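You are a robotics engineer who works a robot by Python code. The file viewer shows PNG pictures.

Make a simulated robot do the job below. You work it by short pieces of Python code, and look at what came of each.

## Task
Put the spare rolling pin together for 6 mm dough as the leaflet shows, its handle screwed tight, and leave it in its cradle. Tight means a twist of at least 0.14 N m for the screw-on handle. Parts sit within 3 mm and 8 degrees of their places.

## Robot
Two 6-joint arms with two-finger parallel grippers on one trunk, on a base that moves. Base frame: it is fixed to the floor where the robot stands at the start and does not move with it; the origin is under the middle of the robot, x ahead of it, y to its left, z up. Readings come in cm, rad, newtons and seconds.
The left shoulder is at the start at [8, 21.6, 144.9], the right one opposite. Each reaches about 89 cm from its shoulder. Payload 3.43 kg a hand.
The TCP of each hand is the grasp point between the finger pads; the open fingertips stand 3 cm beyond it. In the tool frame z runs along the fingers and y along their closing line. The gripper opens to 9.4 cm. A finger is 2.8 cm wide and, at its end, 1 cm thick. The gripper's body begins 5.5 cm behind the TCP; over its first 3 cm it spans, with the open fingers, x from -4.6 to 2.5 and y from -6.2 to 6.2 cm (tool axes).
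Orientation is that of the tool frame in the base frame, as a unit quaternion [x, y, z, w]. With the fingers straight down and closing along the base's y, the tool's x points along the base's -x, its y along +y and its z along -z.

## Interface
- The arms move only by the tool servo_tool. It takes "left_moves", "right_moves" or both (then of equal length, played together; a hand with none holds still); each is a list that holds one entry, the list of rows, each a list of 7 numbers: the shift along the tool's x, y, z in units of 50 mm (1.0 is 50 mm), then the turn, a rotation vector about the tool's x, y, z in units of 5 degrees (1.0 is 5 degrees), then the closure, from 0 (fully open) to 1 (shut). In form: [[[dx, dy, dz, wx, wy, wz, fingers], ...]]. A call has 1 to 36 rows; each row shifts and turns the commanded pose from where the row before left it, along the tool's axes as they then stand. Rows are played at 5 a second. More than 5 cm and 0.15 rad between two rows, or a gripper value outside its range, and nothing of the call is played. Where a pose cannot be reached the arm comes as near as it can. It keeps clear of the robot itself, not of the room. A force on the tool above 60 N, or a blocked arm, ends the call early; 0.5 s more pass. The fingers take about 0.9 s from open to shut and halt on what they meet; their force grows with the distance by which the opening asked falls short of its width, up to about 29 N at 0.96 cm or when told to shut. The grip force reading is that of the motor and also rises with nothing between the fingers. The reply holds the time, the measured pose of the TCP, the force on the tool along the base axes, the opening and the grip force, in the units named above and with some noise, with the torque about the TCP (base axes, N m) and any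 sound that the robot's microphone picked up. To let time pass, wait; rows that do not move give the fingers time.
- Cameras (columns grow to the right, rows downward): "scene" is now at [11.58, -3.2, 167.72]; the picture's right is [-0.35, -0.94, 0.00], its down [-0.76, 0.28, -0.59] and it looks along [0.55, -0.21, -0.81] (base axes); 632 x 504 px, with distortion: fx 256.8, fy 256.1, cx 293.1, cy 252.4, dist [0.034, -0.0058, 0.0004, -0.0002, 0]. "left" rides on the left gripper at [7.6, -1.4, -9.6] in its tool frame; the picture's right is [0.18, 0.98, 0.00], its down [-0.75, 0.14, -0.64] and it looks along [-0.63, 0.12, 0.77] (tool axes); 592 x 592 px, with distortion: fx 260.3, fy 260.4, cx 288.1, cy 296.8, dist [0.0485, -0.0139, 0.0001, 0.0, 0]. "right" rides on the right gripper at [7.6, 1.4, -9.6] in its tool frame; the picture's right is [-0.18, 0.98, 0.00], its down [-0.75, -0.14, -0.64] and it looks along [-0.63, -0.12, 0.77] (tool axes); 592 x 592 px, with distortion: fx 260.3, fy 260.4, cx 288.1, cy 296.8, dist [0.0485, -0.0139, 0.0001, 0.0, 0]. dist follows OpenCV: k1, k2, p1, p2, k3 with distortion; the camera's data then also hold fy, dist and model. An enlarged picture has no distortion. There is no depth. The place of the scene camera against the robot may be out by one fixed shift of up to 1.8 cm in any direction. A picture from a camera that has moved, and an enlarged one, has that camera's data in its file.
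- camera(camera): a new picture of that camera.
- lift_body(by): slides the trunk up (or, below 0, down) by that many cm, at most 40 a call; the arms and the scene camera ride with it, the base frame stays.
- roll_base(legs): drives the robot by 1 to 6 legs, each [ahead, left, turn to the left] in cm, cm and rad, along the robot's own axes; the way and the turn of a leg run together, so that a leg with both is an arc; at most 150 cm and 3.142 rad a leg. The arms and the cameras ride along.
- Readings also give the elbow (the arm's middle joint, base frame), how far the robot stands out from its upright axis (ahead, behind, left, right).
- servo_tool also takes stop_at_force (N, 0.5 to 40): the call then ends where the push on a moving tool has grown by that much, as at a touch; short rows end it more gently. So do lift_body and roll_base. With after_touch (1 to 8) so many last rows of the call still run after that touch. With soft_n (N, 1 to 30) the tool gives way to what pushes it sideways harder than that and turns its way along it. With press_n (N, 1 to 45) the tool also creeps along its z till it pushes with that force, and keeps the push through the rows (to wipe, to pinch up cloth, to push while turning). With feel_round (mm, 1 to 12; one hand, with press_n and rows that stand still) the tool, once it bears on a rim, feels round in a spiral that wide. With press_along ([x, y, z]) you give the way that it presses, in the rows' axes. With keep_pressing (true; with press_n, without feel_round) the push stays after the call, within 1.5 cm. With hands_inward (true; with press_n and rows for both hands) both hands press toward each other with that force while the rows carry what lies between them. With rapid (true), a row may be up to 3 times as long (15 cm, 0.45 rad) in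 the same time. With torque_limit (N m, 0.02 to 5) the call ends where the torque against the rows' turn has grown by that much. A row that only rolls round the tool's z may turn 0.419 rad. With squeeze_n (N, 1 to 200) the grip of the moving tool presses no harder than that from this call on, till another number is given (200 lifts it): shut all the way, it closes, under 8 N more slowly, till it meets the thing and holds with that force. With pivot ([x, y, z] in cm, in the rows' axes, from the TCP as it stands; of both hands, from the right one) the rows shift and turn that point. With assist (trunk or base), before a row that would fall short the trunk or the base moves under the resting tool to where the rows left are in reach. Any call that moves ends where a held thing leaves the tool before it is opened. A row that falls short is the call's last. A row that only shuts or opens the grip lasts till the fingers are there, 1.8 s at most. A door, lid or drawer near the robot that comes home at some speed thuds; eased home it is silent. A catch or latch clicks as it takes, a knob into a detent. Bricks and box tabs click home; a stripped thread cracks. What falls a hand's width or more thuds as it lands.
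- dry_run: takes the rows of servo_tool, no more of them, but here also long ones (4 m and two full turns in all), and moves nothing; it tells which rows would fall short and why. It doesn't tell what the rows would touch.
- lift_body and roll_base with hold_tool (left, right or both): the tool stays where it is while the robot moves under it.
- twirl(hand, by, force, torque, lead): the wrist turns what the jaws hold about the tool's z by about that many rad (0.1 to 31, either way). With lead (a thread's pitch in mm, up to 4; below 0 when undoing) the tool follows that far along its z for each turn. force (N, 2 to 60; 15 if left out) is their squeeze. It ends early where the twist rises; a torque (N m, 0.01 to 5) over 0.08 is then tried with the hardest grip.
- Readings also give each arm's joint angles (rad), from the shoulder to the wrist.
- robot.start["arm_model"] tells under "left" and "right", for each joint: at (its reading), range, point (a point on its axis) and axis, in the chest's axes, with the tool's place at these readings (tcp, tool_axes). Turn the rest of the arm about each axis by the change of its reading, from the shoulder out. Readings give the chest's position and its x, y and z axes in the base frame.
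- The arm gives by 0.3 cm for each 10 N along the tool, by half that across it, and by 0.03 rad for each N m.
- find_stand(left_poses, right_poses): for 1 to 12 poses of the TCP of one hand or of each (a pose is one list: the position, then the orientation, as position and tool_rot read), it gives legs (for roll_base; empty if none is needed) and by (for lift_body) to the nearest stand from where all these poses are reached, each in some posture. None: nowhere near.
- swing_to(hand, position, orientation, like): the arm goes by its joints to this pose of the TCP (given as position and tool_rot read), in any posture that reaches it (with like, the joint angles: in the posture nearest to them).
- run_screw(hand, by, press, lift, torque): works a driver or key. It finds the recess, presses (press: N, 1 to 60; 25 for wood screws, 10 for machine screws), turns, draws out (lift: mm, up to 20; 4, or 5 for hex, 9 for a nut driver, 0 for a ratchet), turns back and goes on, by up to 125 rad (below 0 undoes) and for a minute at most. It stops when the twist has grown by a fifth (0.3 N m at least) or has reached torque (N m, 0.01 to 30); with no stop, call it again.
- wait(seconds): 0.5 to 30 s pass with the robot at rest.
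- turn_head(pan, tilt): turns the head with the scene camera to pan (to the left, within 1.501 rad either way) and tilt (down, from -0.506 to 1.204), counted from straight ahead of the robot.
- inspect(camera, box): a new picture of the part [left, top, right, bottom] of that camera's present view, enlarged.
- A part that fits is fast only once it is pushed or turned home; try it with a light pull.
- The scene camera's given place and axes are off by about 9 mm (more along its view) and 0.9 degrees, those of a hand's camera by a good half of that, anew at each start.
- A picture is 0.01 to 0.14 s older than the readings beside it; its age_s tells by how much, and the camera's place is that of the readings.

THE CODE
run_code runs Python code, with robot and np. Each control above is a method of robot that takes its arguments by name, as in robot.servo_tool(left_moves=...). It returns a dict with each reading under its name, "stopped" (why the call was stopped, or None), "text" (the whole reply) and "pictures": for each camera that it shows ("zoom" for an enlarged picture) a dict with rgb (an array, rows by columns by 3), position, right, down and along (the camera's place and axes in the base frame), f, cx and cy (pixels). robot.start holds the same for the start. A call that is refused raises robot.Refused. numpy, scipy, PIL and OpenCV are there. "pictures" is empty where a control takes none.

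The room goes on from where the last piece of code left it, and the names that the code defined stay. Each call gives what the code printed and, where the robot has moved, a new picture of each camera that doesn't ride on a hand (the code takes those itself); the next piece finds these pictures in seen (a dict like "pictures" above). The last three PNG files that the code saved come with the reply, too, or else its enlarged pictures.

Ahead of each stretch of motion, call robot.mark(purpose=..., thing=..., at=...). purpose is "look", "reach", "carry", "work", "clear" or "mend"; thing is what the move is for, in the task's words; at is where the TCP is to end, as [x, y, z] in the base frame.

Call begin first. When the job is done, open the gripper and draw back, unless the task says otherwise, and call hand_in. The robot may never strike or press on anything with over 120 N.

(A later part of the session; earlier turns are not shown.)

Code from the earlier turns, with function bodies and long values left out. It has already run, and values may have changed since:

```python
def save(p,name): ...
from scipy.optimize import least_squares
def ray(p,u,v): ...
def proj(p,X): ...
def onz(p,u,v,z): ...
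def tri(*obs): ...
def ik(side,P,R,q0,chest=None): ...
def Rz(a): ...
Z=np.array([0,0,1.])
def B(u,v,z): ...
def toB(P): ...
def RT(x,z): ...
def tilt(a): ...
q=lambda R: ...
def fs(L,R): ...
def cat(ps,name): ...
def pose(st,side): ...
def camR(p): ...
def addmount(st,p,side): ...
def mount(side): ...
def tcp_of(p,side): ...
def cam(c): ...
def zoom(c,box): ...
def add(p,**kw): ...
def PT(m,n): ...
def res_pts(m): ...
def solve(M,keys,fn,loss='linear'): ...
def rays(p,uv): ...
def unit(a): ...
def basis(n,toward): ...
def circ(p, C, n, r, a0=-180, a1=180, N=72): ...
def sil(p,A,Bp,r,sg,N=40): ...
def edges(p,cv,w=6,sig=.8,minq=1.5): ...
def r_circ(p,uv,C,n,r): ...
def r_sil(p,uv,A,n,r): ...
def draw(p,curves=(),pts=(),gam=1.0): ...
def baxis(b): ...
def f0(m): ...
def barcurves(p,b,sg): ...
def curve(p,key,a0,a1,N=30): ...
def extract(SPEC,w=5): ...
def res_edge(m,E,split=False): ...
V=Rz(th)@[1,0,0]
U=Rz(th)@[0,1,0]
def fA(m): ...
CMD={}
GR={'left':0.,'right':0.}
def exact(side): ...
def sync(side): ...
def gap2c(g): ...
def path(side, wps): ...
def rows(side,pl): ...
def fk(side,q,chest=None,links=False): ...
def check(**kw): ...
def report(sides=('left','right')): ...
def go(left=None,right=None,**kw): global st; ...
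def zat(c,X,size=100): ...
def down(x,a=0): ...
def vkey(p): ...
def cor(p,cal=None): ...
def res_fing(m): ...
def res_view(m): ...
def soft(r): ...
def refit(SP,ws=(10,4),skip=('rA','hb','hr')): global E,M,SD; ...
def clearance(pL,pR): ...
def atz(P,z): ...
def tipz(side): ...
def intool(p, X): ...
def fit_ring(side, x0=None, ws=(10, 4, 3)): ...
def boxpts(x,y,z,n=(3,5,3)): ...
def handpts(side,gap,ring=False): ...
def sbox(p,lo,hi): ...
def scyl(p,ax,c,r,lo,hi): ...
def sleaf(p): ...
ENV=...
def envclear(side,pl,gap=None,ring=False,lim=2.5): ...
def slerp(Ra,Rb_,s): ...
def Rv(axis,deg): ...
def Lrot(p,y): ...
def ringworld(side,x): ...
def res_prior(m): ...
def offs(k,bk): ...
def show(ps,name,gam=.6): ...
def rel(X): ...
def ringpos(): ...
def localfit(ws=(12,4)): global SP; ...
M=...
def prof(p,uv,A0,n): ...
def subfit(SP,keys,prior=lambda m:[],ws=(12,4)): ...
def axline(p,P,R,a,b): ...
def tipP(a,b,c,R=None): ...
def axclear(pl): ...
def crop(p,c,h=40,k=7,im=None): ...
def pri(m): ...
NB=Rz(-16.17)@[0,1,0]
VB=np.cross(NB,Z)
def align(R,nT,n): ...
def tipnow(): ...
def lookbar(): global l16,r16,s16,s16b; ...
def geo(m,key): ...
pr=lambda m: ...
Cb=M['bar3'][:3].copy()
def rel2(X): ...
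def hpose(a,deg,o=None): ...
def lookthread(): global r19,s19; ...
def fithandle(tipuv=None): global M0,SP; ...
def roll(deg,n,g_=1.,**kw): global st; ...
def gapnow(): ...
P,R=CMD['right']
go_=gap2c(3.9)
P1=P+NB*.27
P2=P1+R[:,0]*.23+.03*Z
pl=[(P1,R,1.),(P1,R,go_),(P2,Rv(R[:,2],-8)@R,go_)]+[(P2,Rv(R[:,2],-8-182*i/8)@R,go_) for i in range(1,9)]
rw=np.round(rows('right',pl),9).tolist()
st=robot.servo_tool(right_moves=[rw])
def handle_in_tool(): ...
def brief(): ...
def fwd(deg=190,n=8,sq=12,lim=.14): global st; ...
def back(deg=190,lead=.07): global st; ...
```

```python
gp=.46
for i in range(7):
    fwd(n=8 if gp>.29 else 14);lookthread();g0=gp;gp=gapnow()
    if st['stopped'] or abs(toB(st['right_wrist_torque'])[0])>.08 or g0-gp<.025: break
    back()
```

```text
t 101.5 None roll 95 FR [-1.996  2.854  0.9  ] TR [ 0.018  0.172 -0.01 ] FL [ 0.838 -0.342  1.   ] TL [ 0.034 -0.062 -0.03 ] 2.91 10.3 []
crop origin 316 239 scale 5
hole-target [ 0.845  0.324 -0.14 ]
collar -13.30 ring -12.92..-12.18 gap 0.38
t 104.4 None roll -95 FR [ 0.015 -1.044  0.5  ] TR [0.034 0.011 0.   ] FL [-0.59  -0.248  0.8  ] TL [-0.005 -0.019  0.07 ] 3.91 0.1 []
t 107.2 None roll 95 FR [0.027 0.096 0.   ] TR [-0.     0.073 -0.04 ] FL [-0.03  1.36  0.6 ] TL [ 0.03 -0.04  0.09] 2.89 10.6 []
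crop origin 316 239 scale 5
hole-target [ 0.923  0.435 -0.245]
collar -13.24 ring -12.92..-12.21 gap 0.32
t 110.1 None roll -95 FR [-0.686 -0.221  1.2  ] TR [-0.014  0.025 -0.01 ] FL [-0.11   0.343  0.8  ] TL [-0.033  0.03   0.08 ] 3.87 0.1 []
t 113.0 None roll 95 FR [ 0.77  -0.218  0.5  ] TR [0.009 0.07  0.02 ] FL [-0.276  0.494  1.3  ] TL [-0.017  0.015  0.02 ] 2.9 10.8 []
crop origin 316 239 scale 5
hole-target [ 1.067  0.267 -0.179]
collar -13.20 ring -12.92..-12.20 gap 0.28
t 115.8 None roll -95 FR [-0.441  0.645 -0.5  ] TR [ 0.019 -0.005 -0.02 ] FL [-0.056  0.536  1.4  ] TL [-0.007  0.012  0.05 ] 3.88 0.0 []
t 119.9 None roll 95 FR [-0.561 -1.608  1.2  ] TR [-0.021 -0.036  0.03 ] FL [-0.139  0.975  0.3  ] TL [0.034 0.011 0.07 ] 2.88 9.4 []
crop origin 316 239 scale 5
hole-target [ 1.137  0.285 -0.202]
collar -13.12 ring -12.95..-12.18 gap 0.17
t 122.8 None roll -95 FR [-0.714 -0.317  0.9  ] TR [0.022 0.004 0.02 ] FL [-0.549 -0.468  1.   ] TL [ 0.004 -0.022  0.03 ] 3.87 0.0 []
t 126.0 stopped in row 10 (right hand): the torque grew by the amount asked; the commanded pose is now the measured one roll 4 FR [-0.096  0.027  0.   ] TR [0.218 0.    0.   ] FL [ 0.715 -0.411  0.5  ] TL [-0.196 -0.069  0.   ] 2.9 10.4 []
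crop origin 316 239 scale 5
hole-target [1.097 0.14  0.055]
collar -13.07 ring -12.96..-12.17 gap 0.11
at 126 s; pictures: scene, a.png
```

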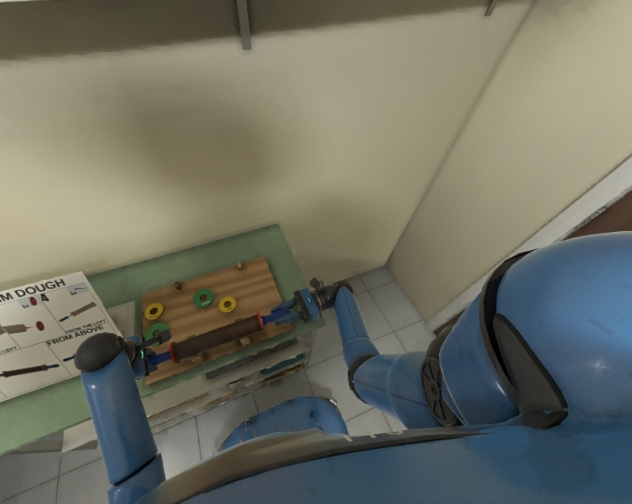

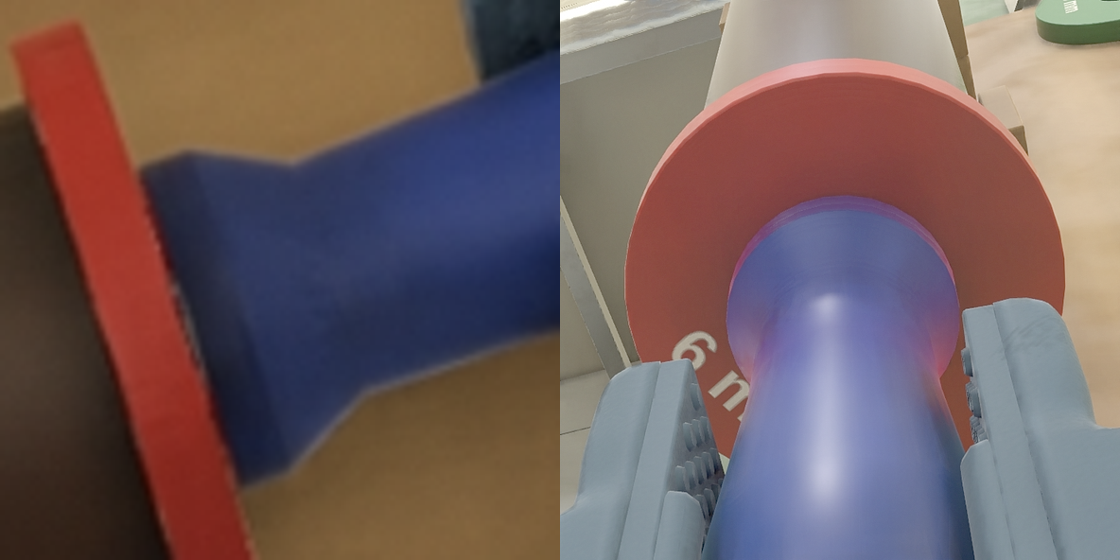

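```python
print(st['text'])
def nudge(deg,n=2):
    global st
    st=robot.servo_tool(right_moves=[[[0,0,0,0,0,deg/n/5,1.]]*n+[[0,0,0,0,0,0,1.]]]);brief()
nudge(2)
```

```text
t: 126.0
left_position: [64.22, 2.3, 89.03]
left_tool_rot: [-0.598, 0.798, -0.056, 0.045]
left_ft_force: [-0.2, 0.8, 0.5]
left_wrist_torque: [-0.12, -0.17, 0.0]
left_finger_gap: 2.89
left_grip_force: 28.3
left_joint angles: [0.138, -0.154, 0.0, 2.054, 0.014, -1.758, 1.44]
left_elbow: [30.44, 7.6, 102.4]
right_position: [53.6, -34.4, 87.33]
right_tool_rot: [0.581, 0.402, 0.55, -0.446]
right_ft_force: [0.0, -0.1, 0.0]
right_wrist_torque: [0.06, 0.21, 0.0]
right_finger_gap: 2.9
right_grip_force: 10.4
right_joint angles: [0.339, 0.079, 0.0, 1.094, 1.435, -1.885, 1.225]
right_elbow: [25.2, -37.6, 102.99]
right joints allow a turn about the tool's z of: [1.745, -4.189]
trunk travel left (down, up): [-72.0, 12.0]
robot x, y, heading: [18.8, -10.88, -0.287]
stands out: [45.5, 40.4, 37.4, 37.3]
chest position: [18.64, -10.97, 138.85]
chest axes: [[0.9587, -0.2843, -0.0001], [0.2843, 0.9587, 0.0], [0.0001, 0.0, 1.0]]
head pan, tilt: [-0.358, 0.944]
stopped in row 10 (right hand): the torque grew by the amount asked; the commanded pose is now the measured one
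t 126.7 None roll 5 FR [-0.138  0.247 -0.1  ] TR [-0.151 -0.019 -0.02 ] FL [ 0.673 -0.191  0.4  ] TL [ 0.131 -0.016 -0.01 ] 2.9 10.7 []
at 127 s; pictures: scene
```

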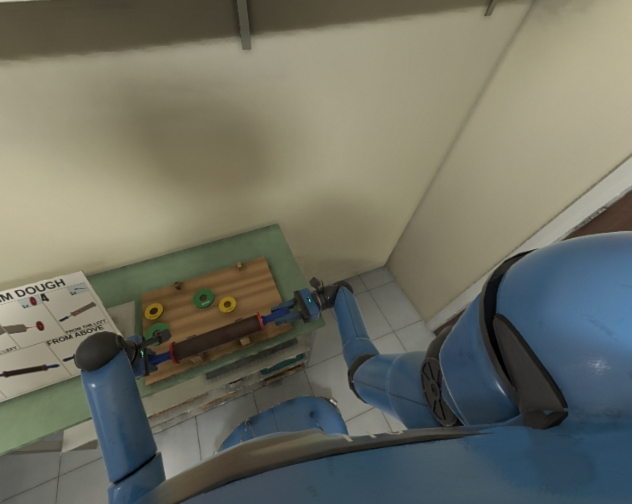

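```python
for i in range(4):
    nudge(.7 if i==0 else 1.5)
    tq=(-toB(st['right_wrist_torque'])[0]+toB(st['left_wrist_torque'])[0])/2;print(tq)
    if tq>.215: break
```

```text
t 127.4 None roll 6 FR [ 0.524 -1.084  0.2  ] TR [-0.154  0.044  0.01 ] FL [-0.042  0.22   0.7  ] TL [0.136 0.003 0.03 ] 2.9 10.3 []
0.14494949932319567
t 128.1 None roll 8 FR [-0.867  0.974  0.2  ] TR [-0.203  0.016  0.01 ] FL [-0.273 -0.962  1.   ] TL [ 0.176  0.033 -0.02 ] 2.9 10.1 []
0.1895435934219008
t 128.8 None roll 9 FR [ 0.824 -0.026  0.3  ] TR [-0.194  0.013  0.02 ] FL [-0.027 -0.096  1.1  ] TL [ 0.147 -0.031 -0.03 ] 2.9 10.8 []
0.17036459895336137
t 129.7 None roll 11 FR [-0.33   0.302  0.5  ] TR [-0.207 -0.035  0.01 ] FL [ 0.634 -1.427  0.   ] TL [ 0.19   0.009 -0.04 ] 2.9 10.6 []
0.1984502910640134
at 130 s; pictures: scene
```

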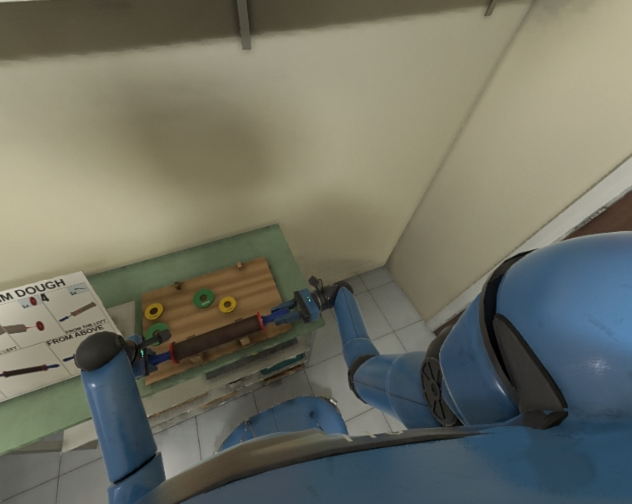

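```python
nudge(5,4)
tq=(-toB(st['right_wrist_torque'])[0]+toB(st['left_wrist_torque'])[0])/2;print(tq)
lookthread();gapnow()
```

```text
t 130.8 None roll 16 FR [ 0.425  0.399 -0.1  ] TR [-0.174  0.008  0.03 ] FL [0.246 0.866 0.8  ] TL [ 0.196 -0.004 -0.04 ] 2.89 10.9 []
0.18544679586895846
crop origin 316 239 scale 5
hole-target [1.183 0.083 0.095]
collar -13.13 ring -13.00..-12.21 gap 0.12
at 131 s; pictures: scene, a.png
```

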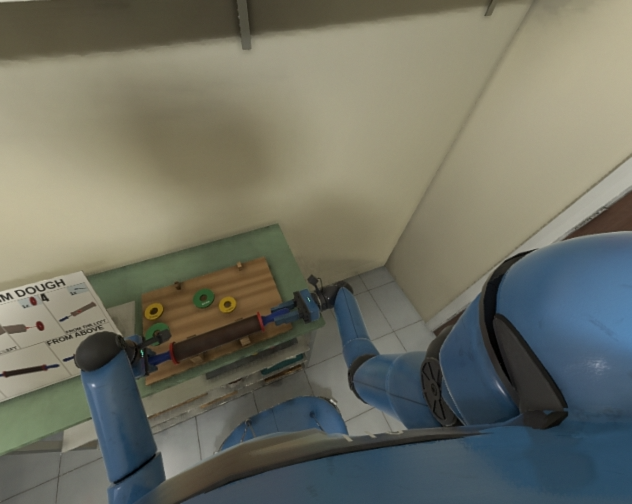

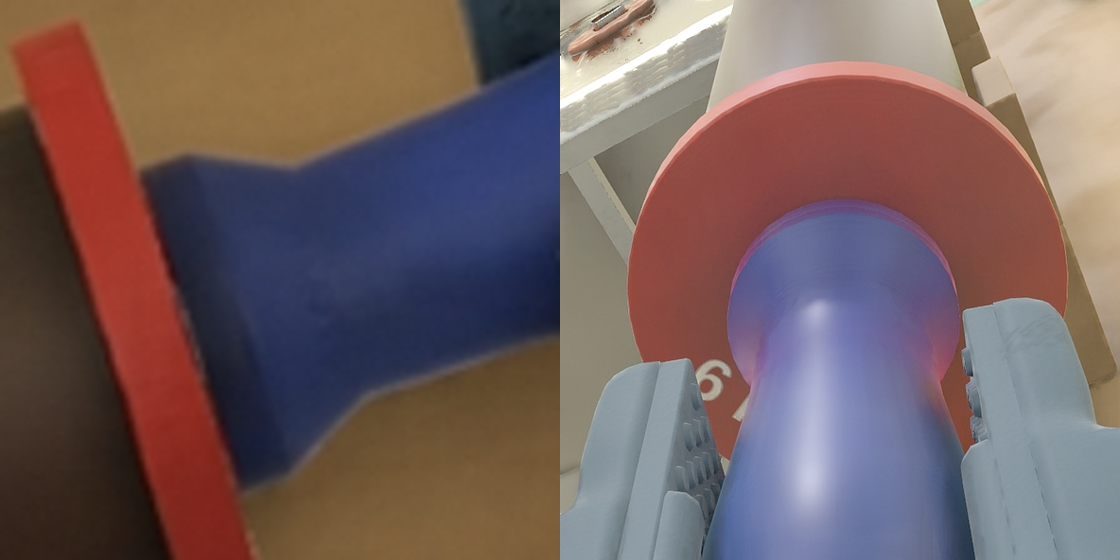

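```python
sync('left');sync('right');(PL,RL),(PR,RR)=CMD['left'],CMD['right'];g=gap2c(6.5)
GR['left']=GR['right']=g
EL=PL-RL[:,2]*11+3*U;ER=PR+11.5*Z+2*V-4*U
plL=[(PL,RL,g)]+path('left',[(4,PL-RL[:,2]*4.5+.5*U,RL,g*.5),(10,EL,Rv(U,8)@RL,0.)])
plR=[(PR,RR,g)]+path('right',[(4,PR+RR[:,0]*4-1.3*U,Rv(V,8)@RR,g*.5),(10,ER,Rv(V,35)@Rz(-12)@RR,0.)])
ENV['pin']=lambda p:scyl(p,0,(61.2,87.35),1.6,-21,23)
envclear('left',plL);envclear('right',plR);check(left=plL,right=plR);print(toB(plR[-1][1][:,2]),toB(plL[-1][1][:,2]))
```

```text
left {('fing', 'pin'): (1.5, 1)}
right {('fing', 'pin'): (1.4, 1), ('body', 'table'): (1.1, 1)}
left qmin [ 0.133 -0.147  0.     2.05  -0.007 -2.007  1.349] qmax [ 0.221 -0.099  0.     2.299  0.015 -1.773  1.445] err 4.42 step 1.47 cm 0.033 rad
right qmin [ 0.339  0.009  0.     1.094  1.437 -1.965  1.426] qmax [ 0.376  0.102  0.     1.176  2.108 -1.869  1.726] err 0.00 step 1.74 cm 0.114 rad
left hand would fall short: row 7, 8, 9, 10, 11 (row 7: joint 5 at its end (1 is at the shoulder); short by 0.6 cm and 0.017 rad; the last pose is in reach with the trunk moved by 10.0 cm; with assist the robot looks for a place from which the rows are in reach)
[0.798 0.215 0.563] [ 0.004 -0.01  -1.   ]
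at 131 s; pictures: scene
```

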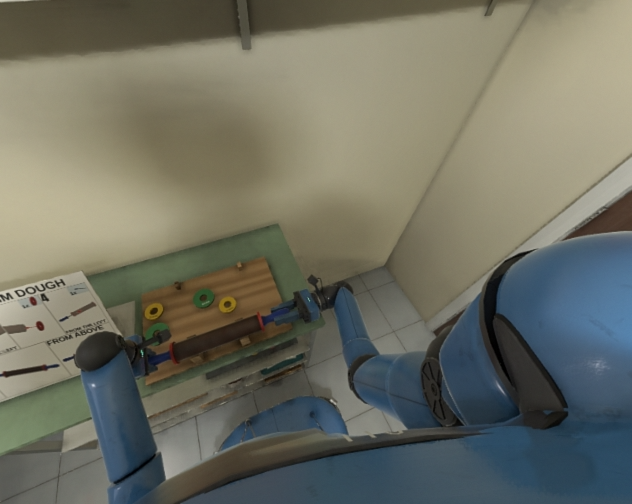

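```python
EL=PL+11*Z+4*U+1*V;ER=PR+11.5*Z+2*V-3*U
plL=[(PL,RL,g)]+path('left',[(4,PL+4.5*Z+.7*U,Rv(U,-4)@RL,g*.5),(10,EL,Rv(U,-14)@RL,0.)])
plR=[(PR,RR,g)]+path('right',[(4,PR+RR[:,0]*4-1.*U,Rz(-4)@Rv(V,-4)@RR,g*.5),(10,ER,Rz(-18)@Rv(V,-15)@RR,0.)])
envclear('left',plL);envclear('right',plR);check(left=plL,right=plR)
if 'every row' in robot.dry_run(left_moves=[rows('left',plL)],right_moves=[rows('right',plR)])['text']:
    robot.mark(purpose='clear',thing='rolling pin',at=ER.tolist())
    go(left=plL,right=plR)
    sF=zat('scene',Cb+9*V,200);s19=zat('scene',Cb-NB*12+3*V);gapnow();sG=zat('scene',Cb+NB*12)
    cat([draw(sF,[curve(sF,('ro',n),-180,180) for n in ('gL','gM','yL','yM')])],'a.png');cat([sG,s19],'b.png')
    lF=zat('left',Cb+NB*13.5,130);rF=zat('right',Cb-NB*10+2*Z,170);cat([draw(lF,gam=.7),draw(rF,gam=.7)],'c.png')
```

```text
left {('fing', 'pin'): (1.5, 3)}
right {('fing', 'pin'): (1.4, 1), ('body', 'table'): (1.1, 1)}
left qmin [ 0.133 -0.149  0.     2.05   0.012 -1.871  1.324] qmax [ 0.301 -0.121  0.     2.355  0.105 -1.773  1.445] err 0.00 step 1.56 cm 0.038 rad
right qmin [ 0.339 -0.13   0.     1.097  1.333 -1.887  1.426] qmax [ 0.424  0.075  0.     1.867  1.443 -1.722  1.977] err 0.00 step 1.70 cm 0.068 rad
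every row is in reach
t 134.1 stopped None chest [ -5.462  20.927 138.85 ] ["left joints allow a turn about the tool's z of: [4.189, -1.571]", "right joints allow a turn about the tool's z of: [0.873, -4.887]"]
left [23.76  62.14  99.945] off [ 0.075 -0.006 -0.05 ] rot off [-0.186 -0.068 -0.011] F [-0.508  0.04  -0.5  ] T [-0.003 -0.01   0.   ] gap 9.27 0.2
right [-21.531  62.988  98.866] off [-0.183  0.05   0.035] rot off [0.308 0.36  0.05 ] F [ 1.112  0.62  -0.6  ] T [ 0.001 -0.032  0.02 ] gap 9.28 0.1
collar -13.08 ring -12.95..-12.21 gap 0.13
at 134 s; pictures: scene, a.png, b.png, c.png
```

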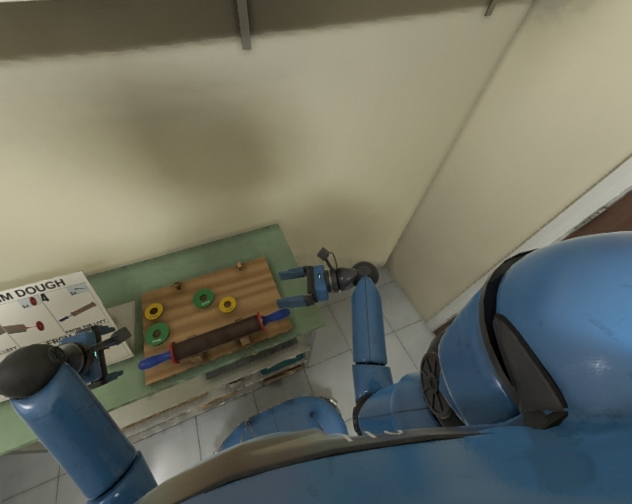

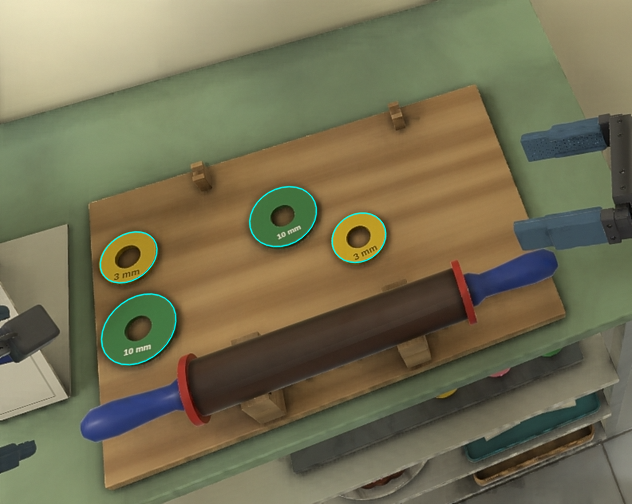

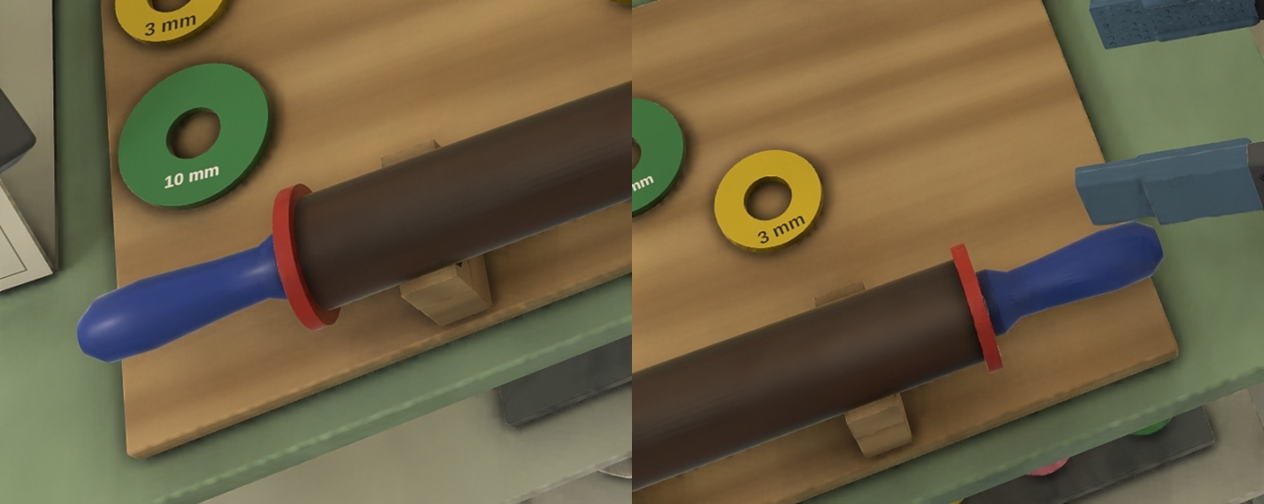

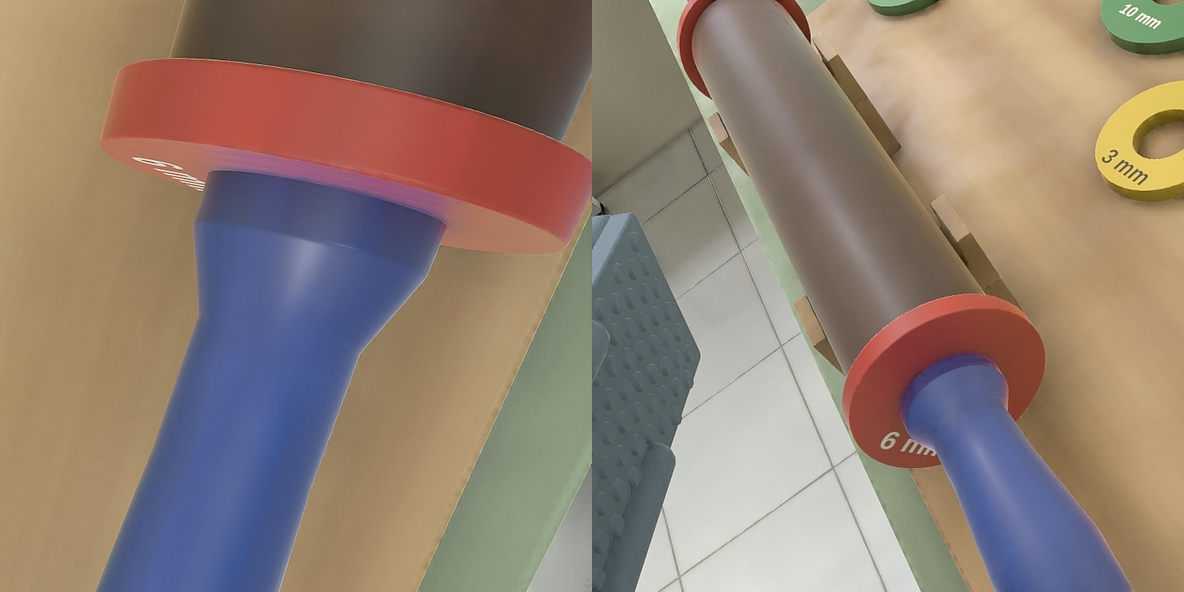

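Request:
hand_in()

```text
Handed in.
```

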